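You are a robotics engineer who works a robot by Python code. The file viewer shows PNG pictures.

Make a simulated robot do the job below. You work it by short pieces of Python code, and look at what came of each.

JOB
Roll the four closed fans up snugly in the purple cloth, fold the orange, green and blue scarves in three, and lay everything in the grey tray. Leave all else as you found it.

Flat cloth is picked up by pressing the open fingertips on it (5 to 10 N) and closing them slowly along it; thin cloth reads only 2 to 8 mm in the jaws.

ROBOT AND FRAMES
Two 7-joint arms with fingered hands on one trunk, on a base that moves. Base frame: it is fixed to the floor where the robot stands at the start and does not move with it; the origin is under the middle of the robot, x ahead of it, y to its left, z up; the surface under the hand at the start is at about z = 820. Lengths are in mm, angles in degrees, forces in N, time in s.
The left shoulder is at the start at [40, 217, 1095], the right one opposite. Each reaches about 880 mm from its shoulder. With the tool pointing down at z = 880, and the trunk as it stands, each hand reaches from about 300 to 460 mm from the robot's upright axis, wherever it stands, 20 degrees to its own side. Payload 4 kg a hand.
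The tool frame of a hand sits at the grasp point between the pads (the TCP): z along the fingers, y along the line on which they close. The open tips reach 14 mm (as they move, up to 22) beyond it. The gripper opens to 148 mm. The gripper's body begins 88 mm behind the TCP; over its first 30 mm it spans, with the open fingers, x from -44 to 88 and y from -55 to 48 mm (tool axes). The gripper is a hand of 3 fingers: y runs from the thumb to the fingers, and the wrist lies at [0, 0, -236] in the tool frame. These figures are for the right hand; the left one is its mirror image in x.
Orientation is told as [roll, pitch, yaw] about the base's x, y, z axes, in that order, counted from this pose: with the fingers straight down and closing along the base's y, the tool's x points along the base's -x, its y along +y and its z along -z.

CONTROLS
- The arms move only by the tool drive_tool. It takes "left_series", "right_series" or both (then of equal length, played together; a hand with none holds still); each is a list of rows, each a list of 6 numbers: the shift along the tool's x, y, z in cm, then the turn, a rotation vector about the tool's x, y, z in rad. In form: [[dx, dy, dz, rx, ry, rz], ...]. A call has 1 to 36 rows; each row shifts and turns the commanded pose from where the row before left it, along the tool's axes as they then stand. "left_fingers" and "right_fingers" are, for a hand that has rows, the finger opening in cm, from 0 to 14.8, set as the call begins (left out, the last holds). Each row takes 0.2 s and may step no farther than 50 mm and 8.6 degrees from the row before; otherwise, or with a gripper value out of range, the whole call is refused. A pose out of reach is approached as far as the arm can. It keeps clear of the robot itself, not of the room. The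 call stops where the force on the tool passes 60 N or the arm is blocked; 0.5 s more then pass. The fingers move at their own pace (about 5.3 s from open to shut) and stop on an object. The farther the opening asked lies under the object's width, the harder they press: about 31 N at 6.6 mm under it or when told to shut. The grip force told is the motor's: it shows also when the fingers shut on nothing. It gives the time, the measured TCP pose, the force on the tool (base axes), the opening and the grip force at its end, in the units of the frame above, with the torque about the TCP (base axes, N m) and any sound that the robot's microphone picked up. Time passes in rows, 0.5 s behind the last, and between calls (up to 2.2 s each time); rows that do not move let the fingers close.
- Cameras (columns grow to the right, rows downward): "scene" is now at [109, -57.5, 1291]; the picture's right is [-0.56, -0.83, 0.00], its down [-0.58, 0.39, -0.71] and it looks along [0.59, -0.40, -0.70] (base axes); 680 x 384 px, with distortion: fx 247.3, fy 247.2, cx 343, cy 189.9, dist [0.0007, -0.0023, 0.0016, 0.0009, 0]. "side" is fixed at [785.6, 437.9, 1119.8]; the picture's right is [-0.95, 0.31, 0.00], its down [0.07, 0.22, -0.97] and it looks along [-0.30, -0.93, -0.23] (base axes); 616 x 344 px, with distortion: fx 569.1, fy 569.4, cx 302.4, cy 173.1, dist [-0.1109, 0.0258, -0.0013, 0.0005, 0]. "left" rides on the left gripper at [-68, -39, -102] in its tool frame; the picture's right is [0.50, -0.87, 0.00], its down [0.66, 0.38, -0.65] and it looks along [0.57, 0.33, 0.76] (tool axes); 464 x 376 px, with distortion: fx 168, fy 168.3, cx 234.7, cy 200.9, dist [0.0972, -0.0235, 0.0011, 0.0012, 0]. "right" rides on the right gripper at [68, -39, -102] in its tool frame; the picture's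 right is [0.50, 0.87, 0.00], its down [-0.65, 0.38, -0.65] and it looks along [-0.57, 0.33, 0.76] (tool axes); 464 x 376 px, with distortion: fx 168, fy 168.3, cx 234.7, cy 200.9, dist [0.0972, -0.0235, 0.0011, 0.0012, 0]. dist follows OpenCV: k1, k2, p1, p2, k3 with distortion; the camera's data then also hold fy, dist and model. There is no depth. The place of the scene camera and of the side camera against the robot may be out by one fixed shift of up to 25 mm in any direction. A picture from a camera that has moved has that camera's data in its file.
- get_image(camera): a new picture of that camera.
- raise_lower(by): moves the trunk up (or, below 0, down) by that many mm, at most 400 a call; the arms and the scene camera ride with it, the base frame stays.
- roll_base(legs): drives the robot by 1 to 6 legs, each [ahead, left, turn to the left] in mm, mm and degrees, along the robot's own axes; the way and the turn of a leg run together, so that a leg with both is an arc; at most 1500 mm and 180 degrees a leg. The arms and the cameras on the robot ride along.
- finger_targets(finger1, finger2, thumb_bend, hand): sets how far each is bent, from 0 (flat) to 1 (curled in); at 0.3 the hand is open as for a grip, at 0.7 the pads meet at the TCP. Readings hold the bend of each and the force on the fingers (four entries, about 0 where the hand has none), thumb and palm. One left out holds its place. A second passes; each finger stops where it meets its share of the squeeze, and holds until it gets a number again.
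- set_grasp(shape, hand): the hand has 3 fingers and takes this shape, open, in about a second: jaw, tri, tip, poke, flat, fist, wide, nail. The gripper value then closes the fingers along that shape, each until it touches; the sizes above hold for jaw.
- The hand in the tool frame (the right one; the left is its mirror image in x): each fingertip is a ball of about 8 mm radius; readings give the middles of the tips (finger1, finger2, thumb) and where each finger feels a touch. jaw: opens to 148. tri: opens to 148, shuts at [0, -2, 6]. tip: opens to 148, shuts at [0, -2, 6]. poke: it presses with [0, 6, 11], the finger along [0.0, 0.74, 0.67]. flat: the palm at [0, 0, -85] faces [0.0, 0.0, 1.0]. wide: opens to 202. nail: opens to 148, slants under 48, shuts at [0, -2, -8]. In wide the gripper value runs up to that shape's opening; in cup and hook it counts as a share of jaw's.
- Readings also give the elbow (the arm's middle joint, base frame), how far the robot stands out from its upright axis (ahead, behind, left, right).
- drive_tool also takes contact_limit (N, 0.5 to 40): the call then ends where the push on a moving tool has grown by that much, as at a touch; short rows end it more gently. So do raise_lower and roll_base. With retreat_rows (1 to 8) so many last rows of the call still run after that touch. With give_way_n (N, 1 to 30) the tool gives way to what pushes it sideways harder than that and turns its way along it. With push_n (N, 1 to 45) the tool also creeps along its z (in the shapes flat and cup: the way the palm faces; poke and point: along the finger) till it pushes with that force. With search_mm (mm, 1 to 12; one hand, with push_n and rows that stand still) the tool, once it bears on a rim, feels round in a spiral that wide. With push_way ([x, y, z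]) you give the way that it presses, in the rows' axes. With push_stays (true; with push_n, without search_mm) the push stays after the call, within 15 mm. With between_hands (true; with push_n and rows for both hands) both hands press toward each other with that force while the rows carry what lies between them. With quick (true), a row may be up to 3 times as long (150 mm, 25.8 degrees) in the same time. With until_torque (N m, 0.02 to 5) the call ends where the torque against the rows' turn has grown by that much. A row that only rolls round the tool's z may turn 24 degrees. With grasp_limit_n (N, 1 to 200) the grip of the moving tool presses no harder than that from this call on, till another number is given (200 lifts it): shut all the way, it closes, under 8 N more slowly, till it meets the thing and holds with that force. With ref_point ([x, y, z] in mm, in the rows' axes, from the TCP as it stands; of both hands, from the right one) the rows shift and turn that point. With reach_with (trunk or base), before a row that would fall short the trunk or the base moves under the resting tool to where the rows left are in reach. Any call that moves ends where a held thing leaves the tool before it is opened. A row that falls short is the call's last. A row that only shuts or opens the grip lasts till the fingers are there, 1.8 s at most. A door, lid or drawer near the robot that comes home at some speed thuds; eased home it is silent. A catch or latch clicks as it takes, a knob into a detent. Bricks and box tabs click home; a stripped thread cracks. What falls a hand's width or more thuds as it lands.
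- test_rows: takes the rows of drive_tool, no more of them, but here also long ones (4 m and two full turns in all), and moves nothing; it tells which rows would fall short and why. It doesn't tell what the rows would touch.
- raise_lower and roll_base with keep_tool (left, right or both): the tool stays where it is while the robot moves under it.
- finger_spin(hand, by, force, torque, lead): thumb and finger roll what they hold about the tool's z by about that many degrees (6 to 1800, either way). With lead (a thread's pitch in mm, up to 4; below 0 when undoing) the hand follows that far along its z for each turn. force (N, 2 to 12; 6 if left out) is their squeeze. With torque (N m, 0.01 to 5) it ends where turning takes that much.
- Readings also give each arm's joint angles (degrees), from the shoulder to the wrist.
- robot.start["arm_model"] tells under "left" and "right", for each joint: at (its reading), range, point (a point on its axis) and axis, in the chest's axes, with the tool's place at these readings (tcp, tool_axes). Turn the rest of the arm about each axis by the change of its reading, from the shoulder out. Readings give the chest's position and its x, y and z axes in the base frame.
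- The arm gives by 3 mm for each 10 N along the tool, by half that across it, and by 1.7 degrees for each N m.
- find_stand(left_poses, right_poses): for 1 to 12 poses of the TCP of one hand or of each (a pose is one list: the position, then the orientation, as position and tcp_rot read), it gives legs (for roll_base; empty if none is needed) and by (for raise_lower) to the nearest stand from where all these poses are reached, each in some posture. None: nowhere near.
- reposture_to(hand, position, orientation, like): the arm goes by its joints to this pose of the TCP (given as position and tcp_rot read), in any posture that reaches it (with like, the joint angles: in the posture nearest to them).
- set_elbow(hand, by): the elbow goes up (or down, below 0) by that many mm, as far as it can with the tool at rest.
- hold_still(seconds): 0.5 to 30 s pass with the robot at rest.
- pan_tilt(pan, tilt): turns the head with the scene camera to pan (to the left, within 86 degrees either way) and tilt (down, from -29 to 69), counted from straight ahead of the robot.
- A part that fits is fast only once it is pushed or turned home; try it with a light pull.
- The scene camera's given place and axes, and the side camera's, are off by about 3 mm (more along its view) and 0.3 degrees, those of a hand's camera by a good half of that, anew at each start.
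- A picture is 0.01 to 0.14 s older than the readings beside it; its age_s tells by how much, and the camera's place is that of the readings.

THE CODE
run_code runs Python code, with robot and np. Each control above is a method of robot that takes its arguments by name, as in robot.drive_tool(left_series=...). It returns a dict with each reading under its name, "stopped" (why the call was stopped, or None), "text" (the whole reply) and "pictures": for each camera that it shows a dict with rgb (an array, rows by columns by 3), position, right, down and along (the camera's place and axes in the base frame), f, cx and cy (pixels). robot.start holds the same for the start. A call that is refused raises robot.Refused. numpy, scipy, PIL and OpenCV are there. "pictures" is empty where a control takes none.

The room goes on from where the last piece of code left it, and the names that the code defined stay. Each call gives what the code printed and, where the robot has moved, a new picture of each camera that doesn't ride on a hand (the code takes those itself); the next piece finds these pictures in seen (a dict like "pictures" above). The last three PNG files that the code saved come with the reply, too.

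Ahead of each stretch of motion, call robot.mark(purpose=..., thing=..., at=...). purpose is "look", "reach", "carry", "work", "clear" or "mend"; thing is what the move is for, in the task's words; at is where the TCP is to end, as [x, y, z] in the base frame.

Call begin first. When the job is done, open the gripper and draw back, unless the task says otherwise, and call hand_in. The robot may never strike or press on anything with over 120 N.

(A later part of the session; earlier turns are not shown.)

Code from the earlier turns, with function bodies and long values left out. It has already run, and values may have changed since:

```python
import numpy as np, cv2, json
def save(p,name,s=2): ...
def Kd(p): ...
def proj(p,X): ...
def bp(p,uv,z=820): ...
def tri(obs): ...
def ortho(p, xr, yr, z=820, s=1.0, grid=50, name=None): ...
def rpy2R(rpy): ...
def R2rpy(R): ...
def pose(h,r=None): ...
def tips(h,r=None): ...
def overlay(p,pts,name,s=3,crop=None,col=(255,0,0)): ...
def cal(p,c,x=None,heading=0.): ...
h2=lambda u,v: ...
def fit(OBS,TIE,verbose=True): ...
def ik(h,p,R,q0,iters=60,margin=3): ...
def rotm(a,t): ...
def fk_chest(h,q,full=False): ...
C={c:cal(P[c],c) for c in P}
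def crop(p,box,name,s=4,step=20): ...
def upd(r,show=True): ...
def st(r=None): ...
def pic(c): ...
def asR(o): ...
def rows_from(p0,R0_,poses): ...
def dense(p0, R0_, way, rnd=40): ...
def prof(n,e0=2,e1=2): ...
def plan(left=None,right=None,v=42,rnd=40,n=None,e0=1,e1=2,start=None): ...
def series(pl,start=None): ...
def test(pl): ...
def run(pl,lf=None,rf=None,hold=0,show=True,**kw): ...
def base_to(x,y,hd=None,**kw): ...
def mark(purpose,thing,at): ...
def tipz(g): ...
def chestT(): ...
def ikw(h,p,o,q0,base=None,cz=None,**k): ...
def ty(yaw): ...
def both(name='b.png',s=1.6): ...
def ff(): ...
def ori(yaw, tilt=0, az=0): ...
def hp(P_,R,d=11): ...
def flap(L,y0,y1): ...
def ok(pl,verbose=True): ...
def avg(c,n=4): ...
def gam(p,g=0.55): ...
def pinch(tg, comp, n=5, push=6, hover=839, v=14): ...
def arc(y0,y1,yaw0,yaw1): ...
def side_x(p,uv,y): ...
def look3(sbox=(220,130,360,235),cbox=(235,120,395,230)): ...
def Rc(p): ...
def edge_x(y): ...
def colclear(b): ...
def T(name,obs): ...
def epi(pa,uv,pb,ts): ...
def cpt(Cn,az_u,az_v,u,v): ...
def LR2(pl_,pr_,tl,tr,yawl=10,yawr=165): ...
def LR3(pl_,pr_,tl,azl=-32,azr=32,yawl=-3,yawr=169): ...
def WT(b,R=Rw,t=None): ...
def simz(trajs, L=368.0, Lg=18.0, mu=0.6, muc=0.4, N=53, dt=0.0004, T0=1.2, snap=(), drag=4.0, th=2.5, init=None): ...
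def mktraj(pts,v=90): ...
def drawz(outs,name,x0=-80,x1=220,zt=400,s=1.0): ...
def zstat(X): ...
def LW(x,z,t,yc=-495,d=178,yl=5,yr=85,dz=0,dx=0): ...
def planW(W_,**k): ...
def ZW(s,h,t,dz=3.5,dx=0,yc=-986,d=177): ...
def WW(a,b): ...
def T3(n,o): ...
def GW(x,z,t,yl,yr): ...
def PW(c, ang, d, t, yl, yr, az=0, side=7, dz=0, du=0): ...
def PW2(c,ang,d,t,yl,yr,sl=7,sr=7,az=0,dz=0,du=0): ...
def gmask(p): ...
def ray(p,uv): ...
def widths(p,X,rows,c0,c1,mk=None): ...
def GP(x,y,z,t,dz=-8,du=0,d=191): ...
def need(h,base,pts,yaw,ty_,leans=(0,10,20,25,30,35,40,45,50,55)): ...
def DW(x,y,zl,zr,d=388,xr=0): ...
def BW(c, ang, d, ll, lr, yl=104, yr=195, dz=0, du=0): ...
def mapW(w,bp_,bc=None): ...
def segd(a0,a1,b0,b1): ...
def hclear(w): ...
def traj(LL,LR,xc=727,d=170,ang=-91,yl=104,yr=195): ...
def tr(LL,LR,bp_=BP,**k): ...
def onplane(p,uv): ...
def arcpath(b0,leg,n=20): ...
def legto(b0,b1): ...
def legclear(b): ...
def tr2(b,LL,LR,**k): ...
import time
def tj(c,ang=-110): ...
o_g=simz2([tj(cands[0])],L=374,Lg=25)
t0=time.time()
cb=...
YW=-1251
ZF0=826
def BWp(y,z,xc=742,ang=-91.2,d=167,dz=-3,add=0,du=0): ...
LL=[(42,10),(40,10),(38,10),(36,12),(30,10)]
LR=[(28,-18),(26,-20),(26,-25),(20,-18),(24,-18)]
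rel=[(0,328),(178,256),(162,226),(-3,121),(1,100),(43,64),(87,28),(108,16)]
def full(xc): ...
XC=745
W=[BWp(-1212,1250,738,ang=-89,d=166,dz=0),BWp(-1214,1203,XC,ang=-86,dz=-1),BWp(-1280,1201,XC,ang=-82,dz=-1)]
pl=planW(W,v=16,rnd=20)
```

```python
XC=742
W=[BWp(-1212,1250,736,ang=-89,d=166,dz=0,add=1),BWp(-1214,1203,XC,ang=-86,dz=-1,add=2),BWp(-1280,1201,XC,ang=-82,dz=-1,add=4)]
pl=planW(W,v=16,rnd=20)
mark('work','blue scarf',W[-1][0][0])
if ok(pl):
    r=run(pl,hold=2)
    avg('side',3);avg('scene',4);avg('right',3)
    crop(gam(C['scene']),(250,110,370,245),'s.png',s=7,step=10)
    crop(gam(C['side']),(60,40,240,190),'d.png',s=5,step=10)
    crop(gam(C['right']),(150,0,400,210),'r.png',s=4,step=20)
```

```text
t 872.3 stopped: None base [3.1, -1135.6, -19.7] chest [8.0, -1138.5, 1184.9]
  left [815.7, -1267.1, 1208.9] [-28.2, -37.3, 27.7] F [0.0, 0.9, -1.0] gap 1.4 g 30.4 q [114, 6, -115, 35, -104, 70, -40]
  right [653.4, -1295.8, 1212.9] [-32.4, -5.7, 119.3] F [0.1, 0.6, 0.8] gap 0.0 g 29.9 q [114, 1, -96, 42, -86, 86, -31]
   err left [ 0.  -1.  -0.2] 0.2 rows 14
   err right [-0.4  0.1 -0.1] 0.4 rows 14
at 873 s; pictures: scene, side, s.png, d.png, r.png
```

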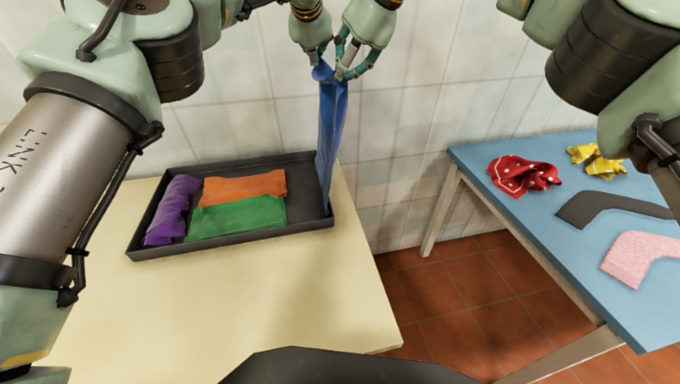

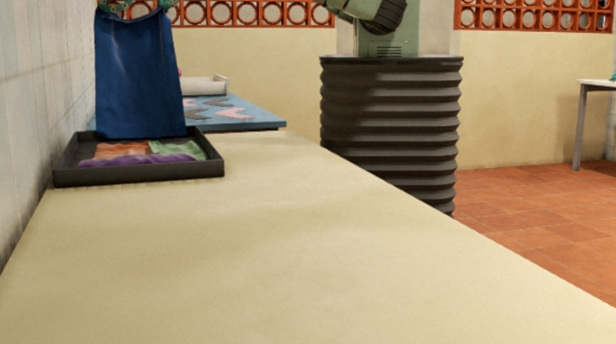

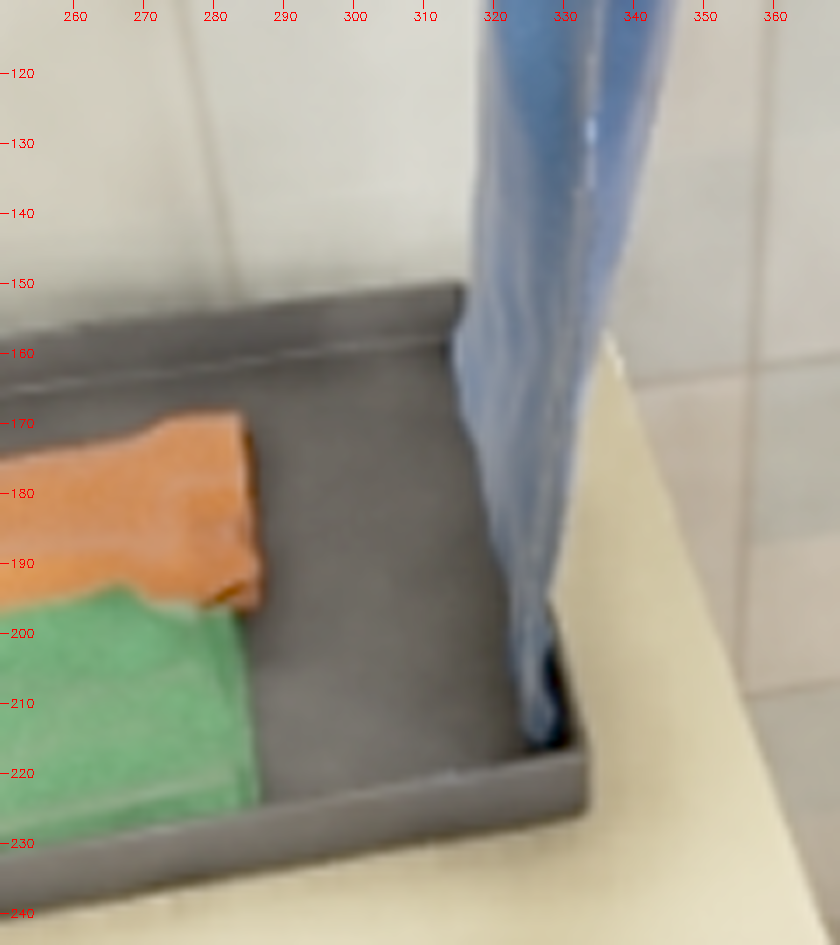

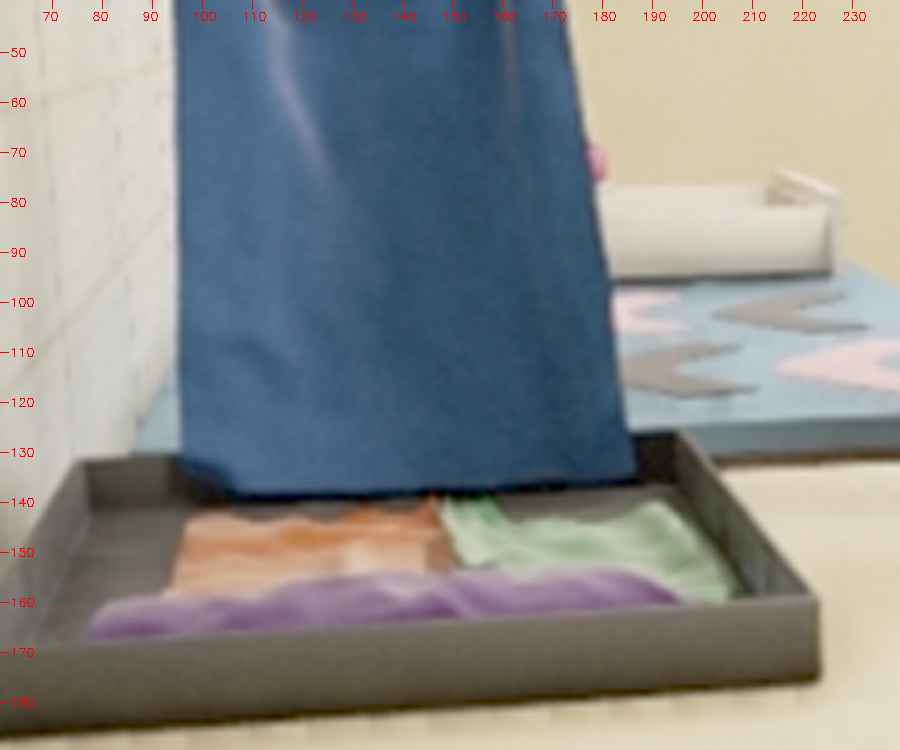

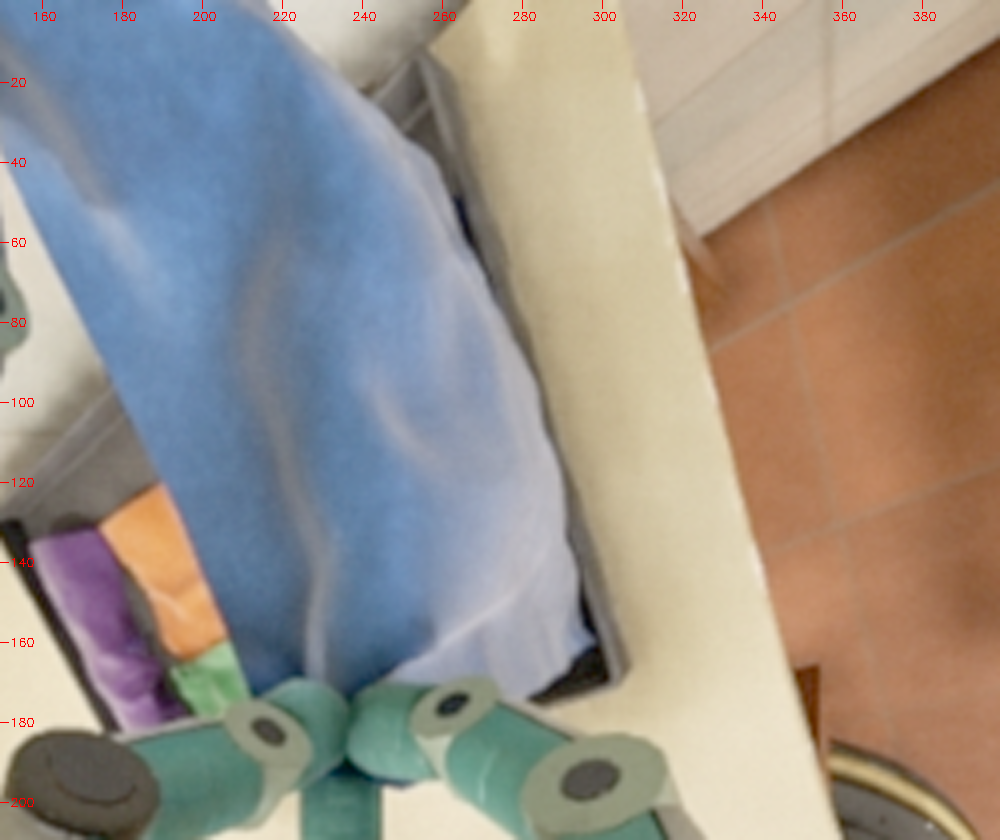

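```python
W=[BWp(-1274,1187,XC,ang=-83,dz=-1,add=4),BWp(-1244,1177,XC,ang=-87,dz=-1,add=3),BWp(-1226,1158,XC,ang=-89,dz=-1,add=2)]
pl=planW(W,v=10,rnd=12)
mark('work','blue scarf',W[-1][0][0])
if ok(pl):
    r=run(pl,hold=1)
    avg('side',3);avg('scene',4);avg('right',3)
    crop(gam(C['scene']),(250,110,370,245),'s.png',s=7,step=10)
    crop(gam(C['side']),(60,40,240,190),'d.png',s=5,step=10)
    crop(gam(C['right']),(150,0,400,210),'r.png',s=4,step=20)
```

```text
t 875.8 stopped: None base [3.1, -1135.6, -19.7] chest [8.2, -1138.0, 1184.9]
  left [816.8, -1221.1, 1165.8] [-22.2, -37.9, 18.8] F [-0.1, 0.2, -0.7] gap 1.4 g 30.1 q [114, 16, -116, 50, -105, 66, -41]
  right [653.3, -1232.6, 1169.9] [-30.9, -9.8, 113.5] F [-0.2, -0.1, 0.9] gap 0.0 g 29.6 q [112, -2, -96, 48, -87, 80, -13]
   err left [-0.1  1.2 -0.7] 0.2 rows 11
   err right [ 0.1 -0.7 -0.1] 0.4 rows 11
at 877 s; pictures: scene, side, s.png, d.png, r.png
```

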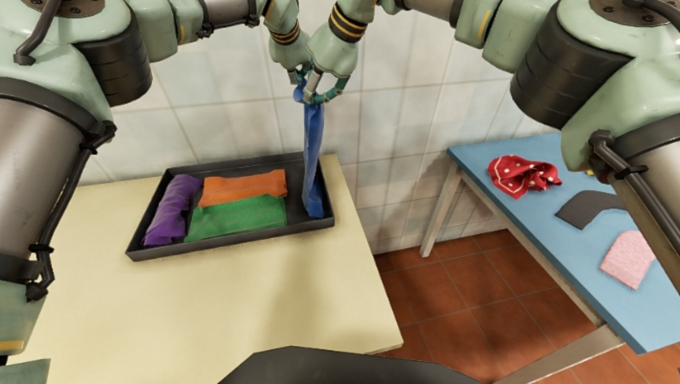

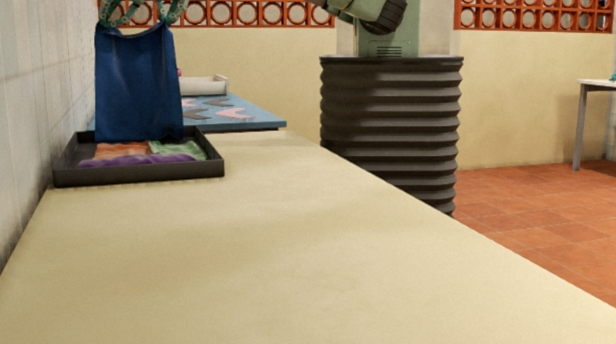

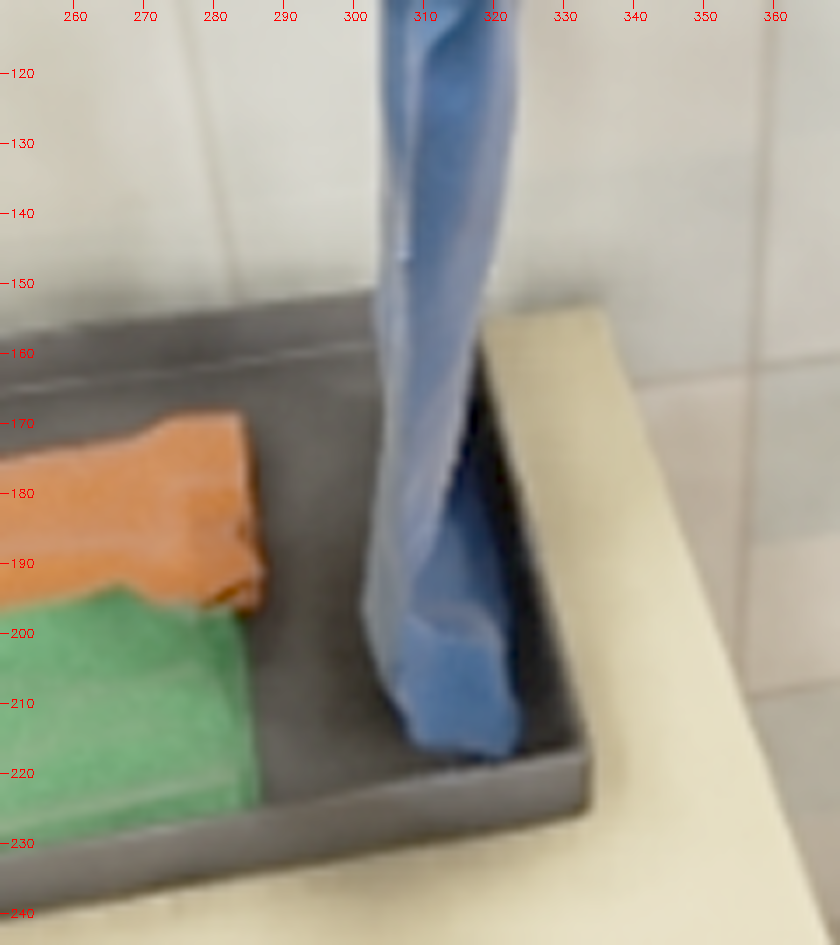

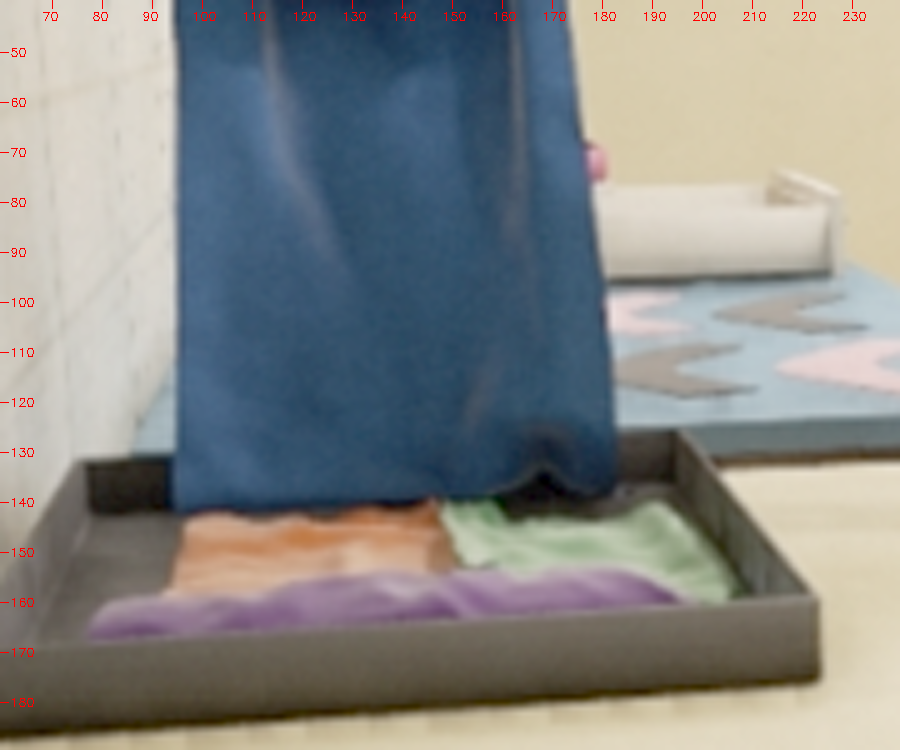

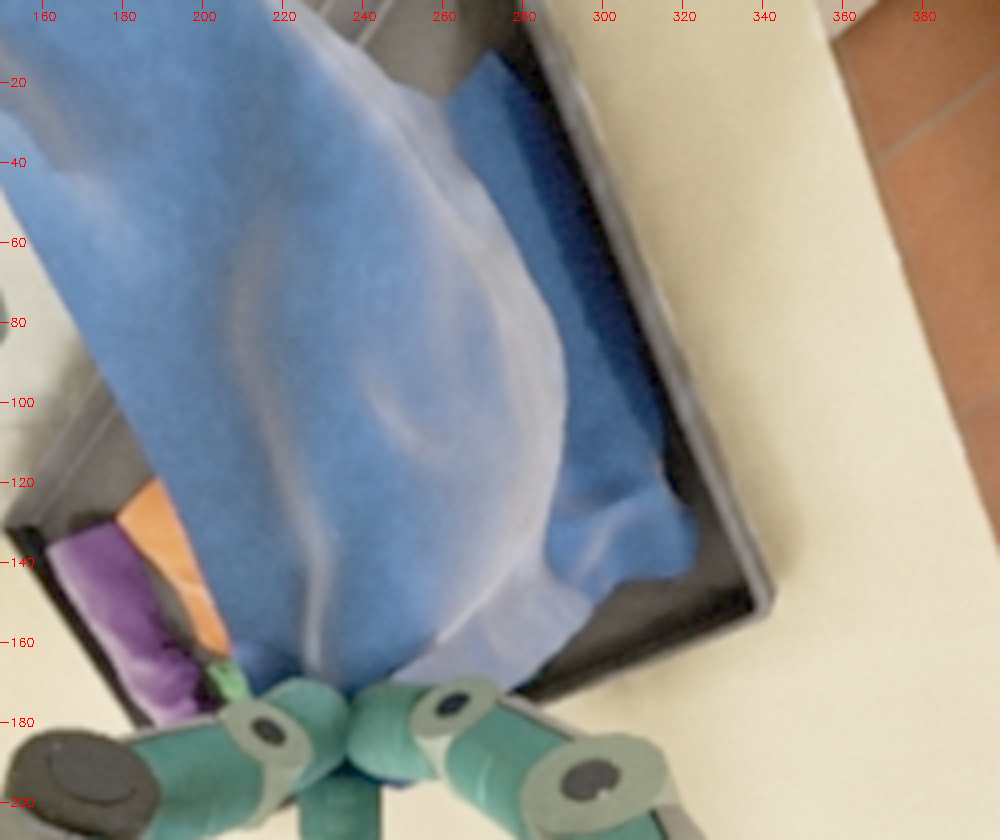

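```python
W=[BWp(-1165,1118,XC,ang=-90.5,dz=-1,add=1),BWp(YW+177,ZF0+257,XC,dz=-1)]
pl=planW(W,v=17,rnd=30)
mark('work','blue scarf',W[-1][0][0])
if ok(pl):
    r=run(pl,hold=1)
    avg('side',3);avg('scene',4);avg('right',3)
    crop(gam(C['scene']),(220,90,370,245),'s.png',s=6,step=10)
    crop(gam(C['side']),(60,20,240,190),'d.png',s=5,step=10)
    crop(gam(C['right']),(170,0,440,210),'r.png',s=4,step=20)
```

```text
t 880.4 stopped: None base [3.1, -1135.6, -19.7] chest [8.3, -1136.4, 1184.9]
  left [818.6, -1073.1, 1092.6] [-19.3, -34.5, 15.1] F [-0.2, -0.1, -0.9] gap 1.4 g 30.4 q [113, 37, -118, 67, -106, 60, -44]
  right [654.2, -1077.0, 1094.8] [-31.9, -15.1, 113.8] F [-0.1, -0.4, 0.9] gap 0.0 g 29.8 q [104, -18, -95, 42, -89, 69, 0]
   err left [1.  0.4 0.5] 0.3 rows 13
   err right [0.8 0.6 0.1] 0.1 rows 13
at 881 s; pictures: scene, side, s.png, d.png, r.png
```

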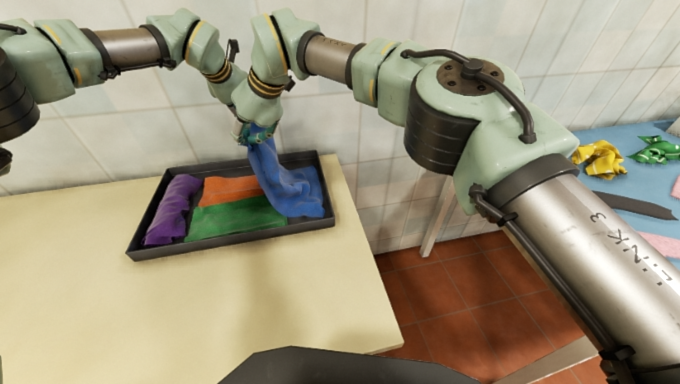

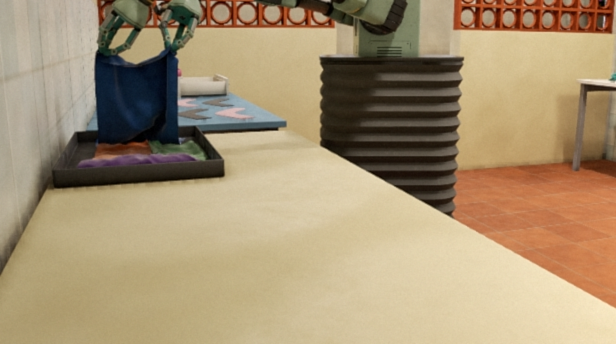

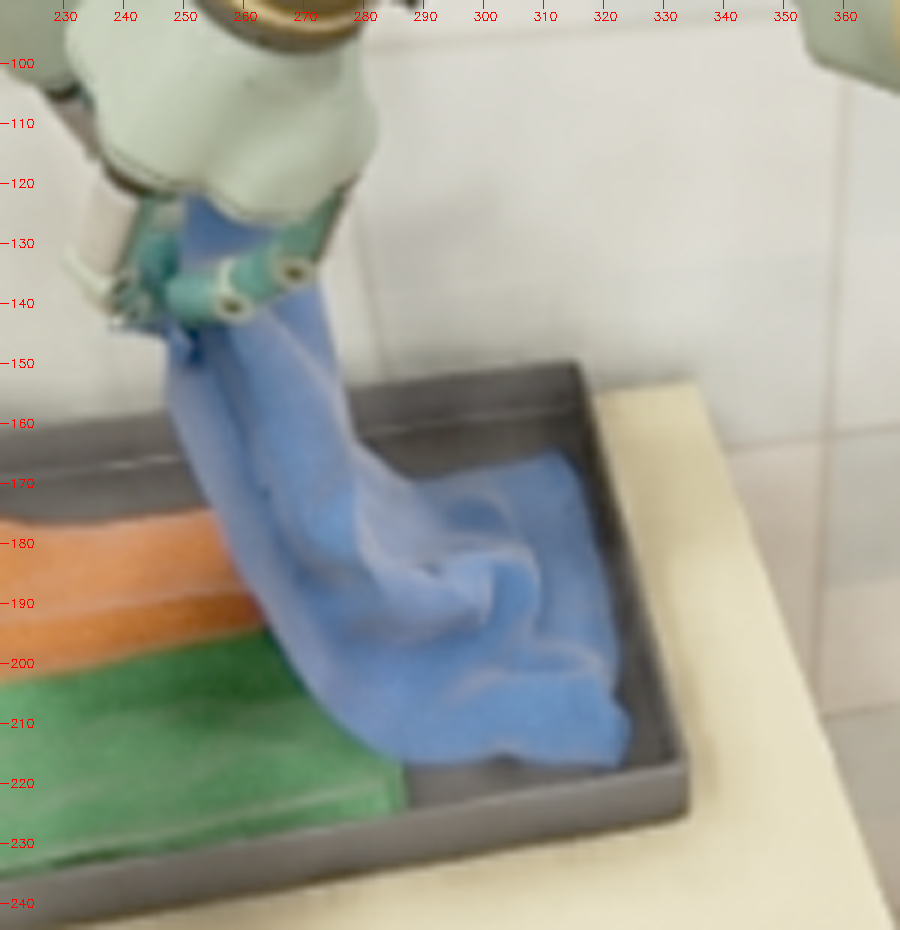

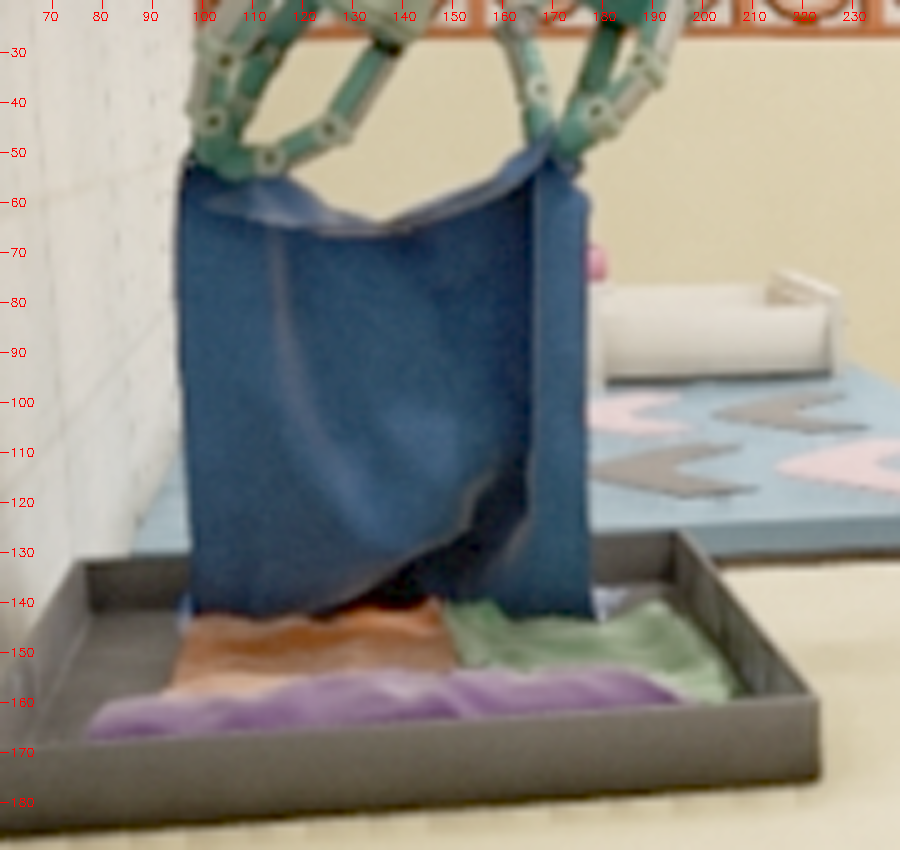

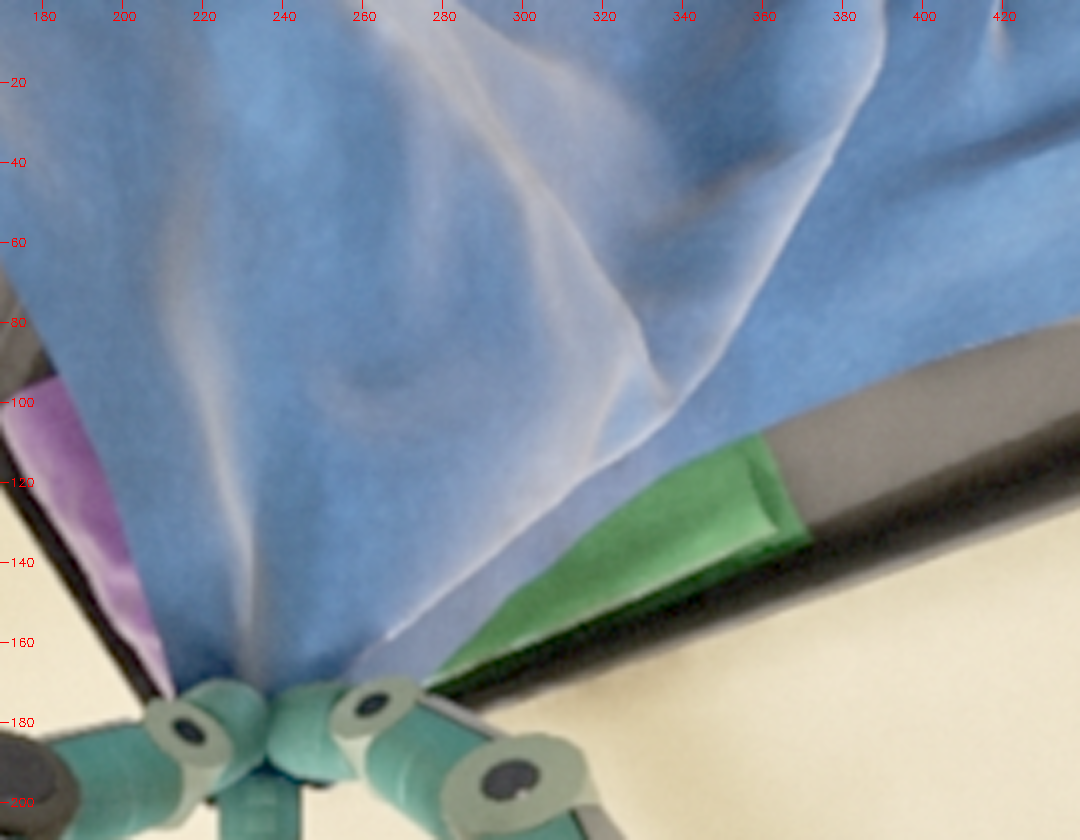

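```python
XC=737
W=[BWp(YW+177,ZF0+257,XC,d=183,dz=-1)]
pl=planW(W,n=4)
mark('work','blue scarf',W[-1][0][0])
if ok(pl):
    r=run(pl,hold=3)
    avg('side',3);avg('scene',4);avg('right',3)
    crop(gam(C['scene']),(220,90,370,245),'s.png',s=6,step=10)
    crop(gam(C['side']),(60,20,240,190),'d.png',s=5,step=10)
    crop(gam(C['right']),(100,0,460,260),'r.png',s=3,step=20)
```

```text
t 882.0 stopped: None base [3.1, -1135.6, -19.7] chest [8.3, -1136.5, 1184.9]
  left [820.0, -1074.0, 1092.2] [-19.3, -34.4, 15.6] F [-0.1, -0.1, -1.1] gap 1.4 g 29.8 q [113, 36, -118, 66, -106, 61, -44]
  right [640.2, -1077.1, 1094.6] [-31.4, -15.3, 113.7] F [0.2, -0.5, 1.1] gap 0.0 g 29.9 q [105, -15, -95, 49, -90, 68, 6]
   err left [-0.6 -0.4  0.1] 0.3 rows 7
   err right [-0.2  0.4 -0.1] 0.4 rows 7
at 882 s; pictures: scene, side, s.png, d.png, r.png
```

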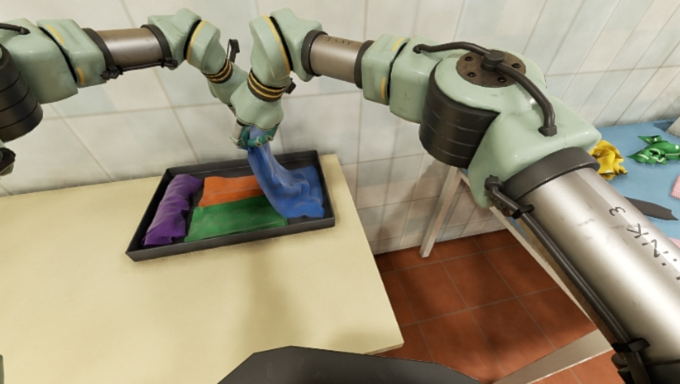

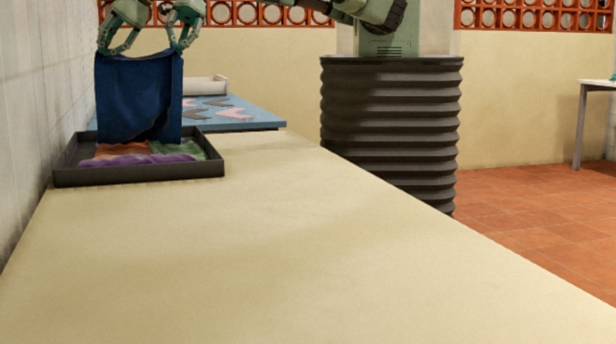

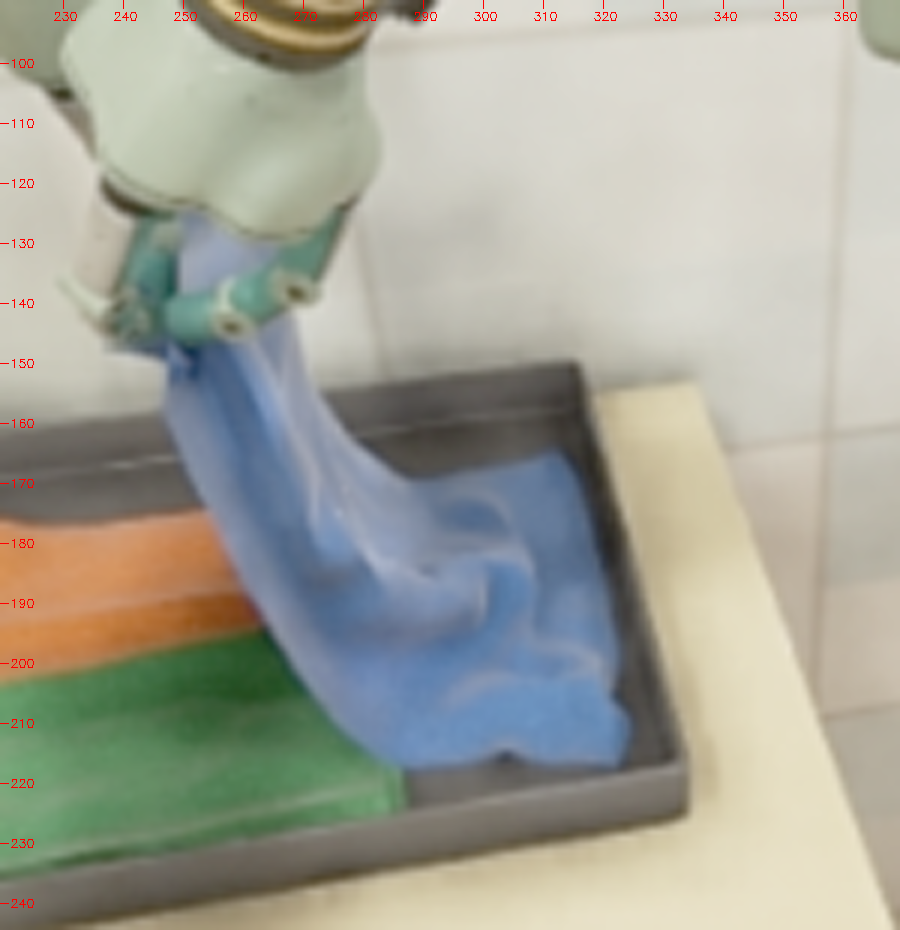

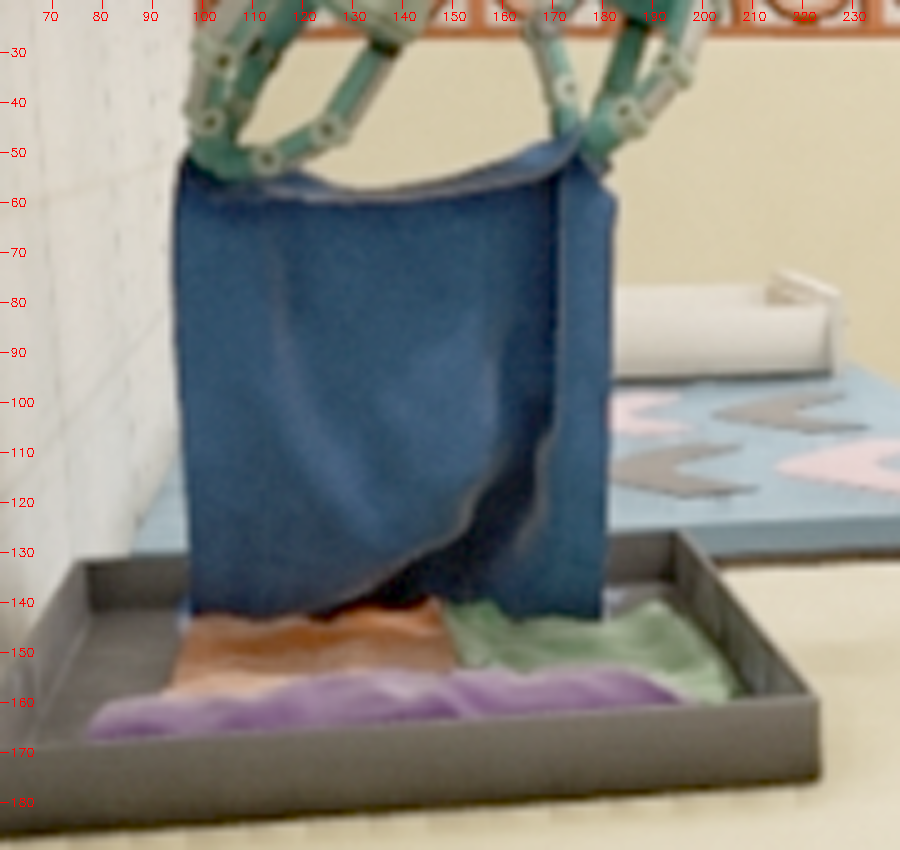

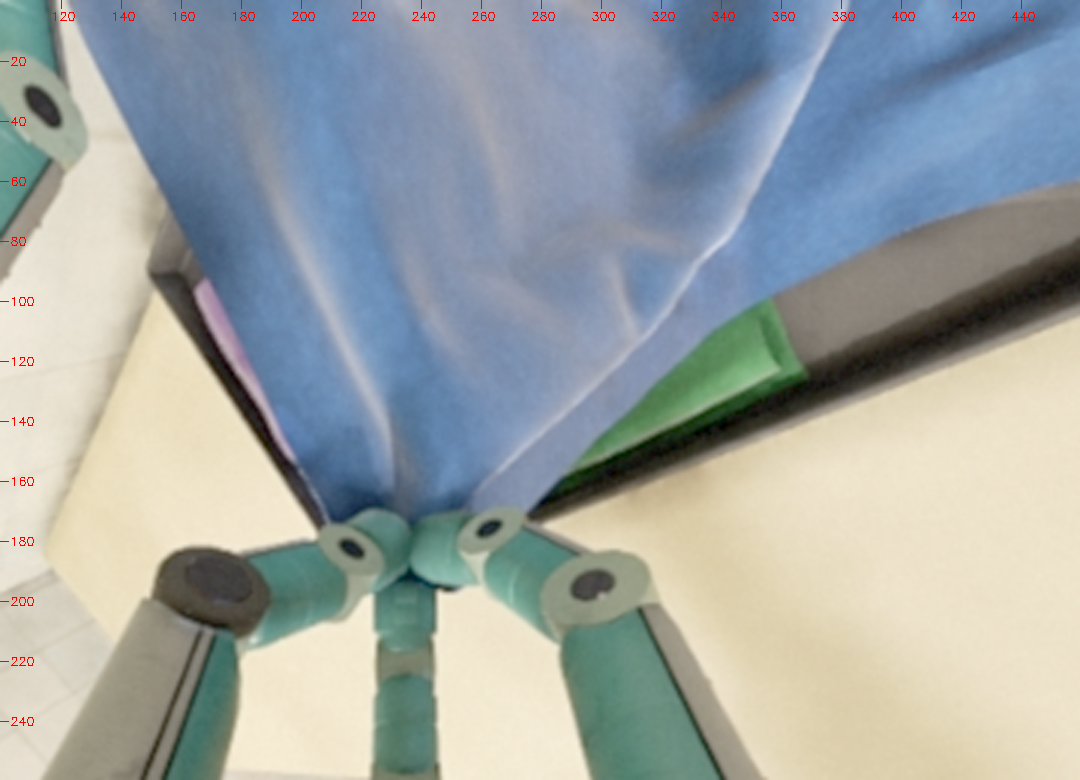

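```python
XC=738;D_=189
LL=[(48,10),(46,10),(43,10),(41,12),(34,10)]
LR=[(27,-18),(25,-20),(25,-25),(20,-18),(22,-18)]
W=[BWp(-1170,1150,XC,d=187,dz=-1,add=-2),BWp(-1232,1204,XC,ang=-88,d=D_,dz=-1),BWp(-1268,1203,XC,ang=-86,d=D_,dz=-1,add=1)]
rel=[(0,328),(178,256),(162,226),(-3,121),(1,100),(43,64),(87,28),(108,16)]
Wf=W+[BWp(YW+a,ZF0+b,XC,d=D_) for a,b in rel]
print(min(hclear(w)[0] for w in Wf),test(planW(Wf,v=45,n=36,rnd=5)).split('\nleft fingertips')[0][:300])
pl=planW(W,v=22,rnd=25)
mark('mend','blue scarf',W[-1][0][0])
if ok(pl):
    r=run(pl,hold=3)
    avg('side',3);avg('scene',4);avg('right',3)
    crop(gam(C['scene']),(250,50,380,245),'s.png',s=5,step=10)
    crop(gam(C['side']),(60,0,240,190),'d.png',s=5,step=10)
    crop(gam(C['right']),(100,0,400,230),'r.png',s=3,step=20)
```

```text
117 every row is in reach
t 886.4 stopped: None base [3.1, -1135.6, -19.7] chest [8.0, -1138.4, 1184.9]
  left [823.0, -1259.8, 1209.9] [-27.2, -42.5, 24.0] F [-0.6, 0.9, -1.3] gap 1.4 g 29.9 q [115, 9, -115, 42, -108, 66, -38]
  right [637.5, -1279.2, 1214.6] [-31.1, -7.9, 115.6] F [0.1, 0.4, 1.1] gap 0.0 g 29.4 q [116, 3, -96, 49, -86, 85, -21]
   err left [ 0.2 -0.6 -0.7] 0.6 rows 16
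   err right [-0.9 -0.3 -0.5] 0.3 rows 16
at 887 s; pictures: scene, side, s.png, d.png, r.png
```

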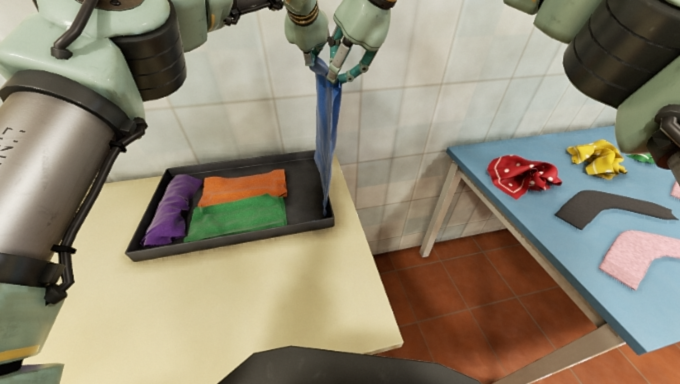

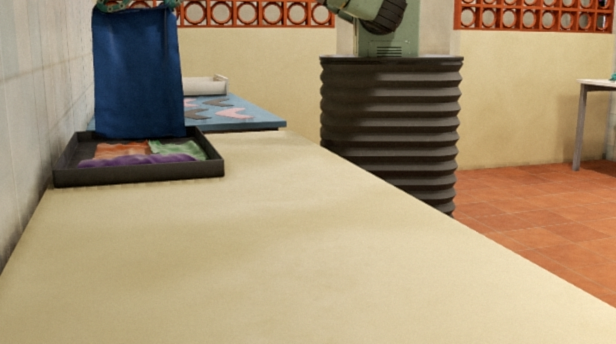

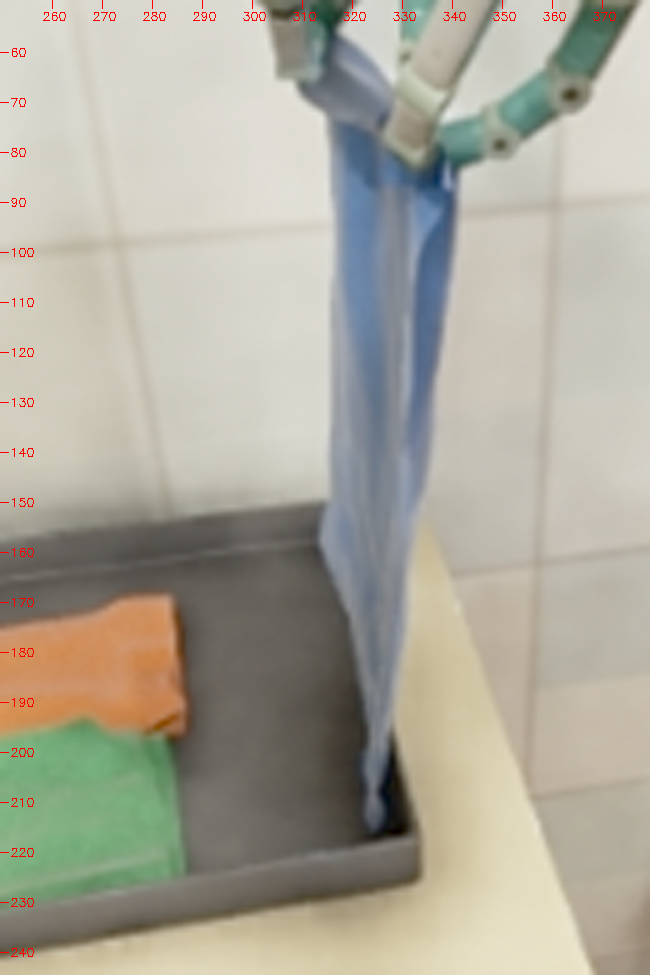

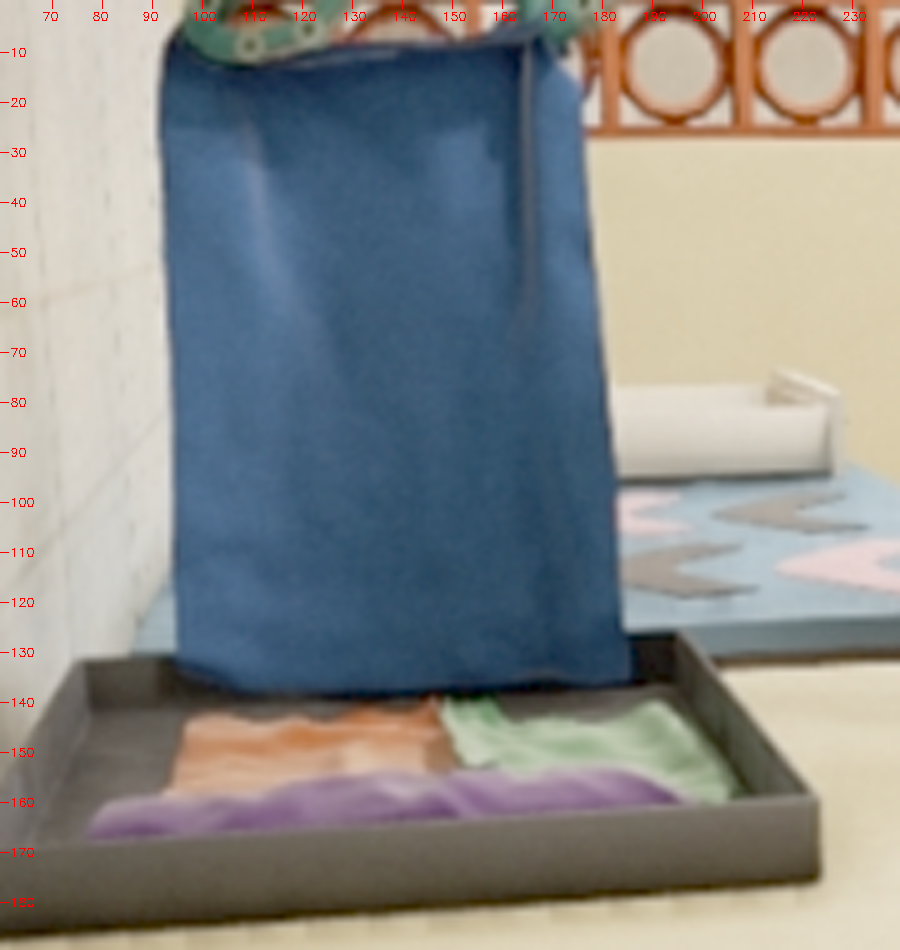

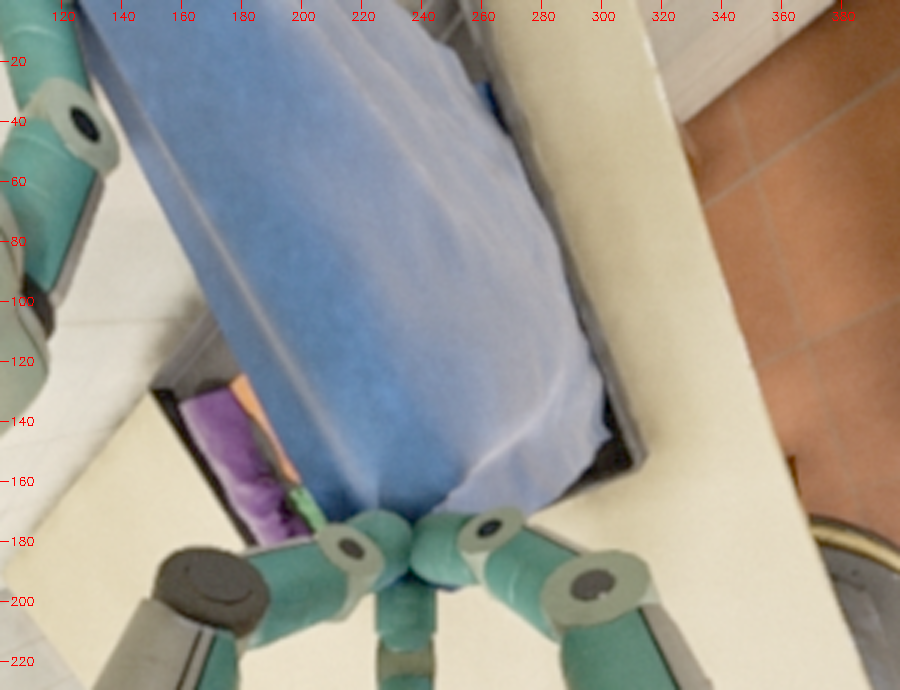

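```python
D_=192
W=[BWp(-1260,1189,XC,ang=-86,d=191,dz=-1,add=1),BWp(-1230,1179,XC,ang=-87,d=D_,dz=-1,add=0),BWp(-1190,1156,XC,ang=-89,d=D_,dz=-1,add=-2)]
pl=planW(W,v=12,rnd=14)
mark('work','blue scarf',W[-1][0][0])
def look3():
    avg('side',3);avg('scene',4);avg('right',3)
    crop(gam(C['scene']),(220,90,370,245),'s.png',s=6,step=10)
    crop(gam(C['side']),(60,10,240,190),'d.png',s=5,step=10)
    crop(gam(C['right']),(130,0,460,230),'r.png',s=3,step=20)
if ok(pl):
    r=run(pl,hold=2);look3()
```

```text
t 890.2 stopped: None base [3.1, -1135.6, -19.7] chest [8.1, -1137.7, 1184.9]
  left [824.1, -1185.8, 1164.4] [-22.9, -39.2, 19.4] F [-0.6, 0.3, -0.7] gap 1.4 g 30.3 q [115, 21, -116, 55, -109, 64, -39]
  right [636.6, -1196.6, 1167.9] [-30.3, -10.8, 113.5] F [0.2, 0.1, 0.5] gap 0.0 g 30.4 q [112, -3, -96, 53, -88, 78, -6]
   err left [-1.   0.3  0.2] 0.3 rows 12
   err right [-0.3 -0.4 -0.2] 0.2 rows 12
at 890 s; pictures: scene, side, s.png, d.png, r.png
```

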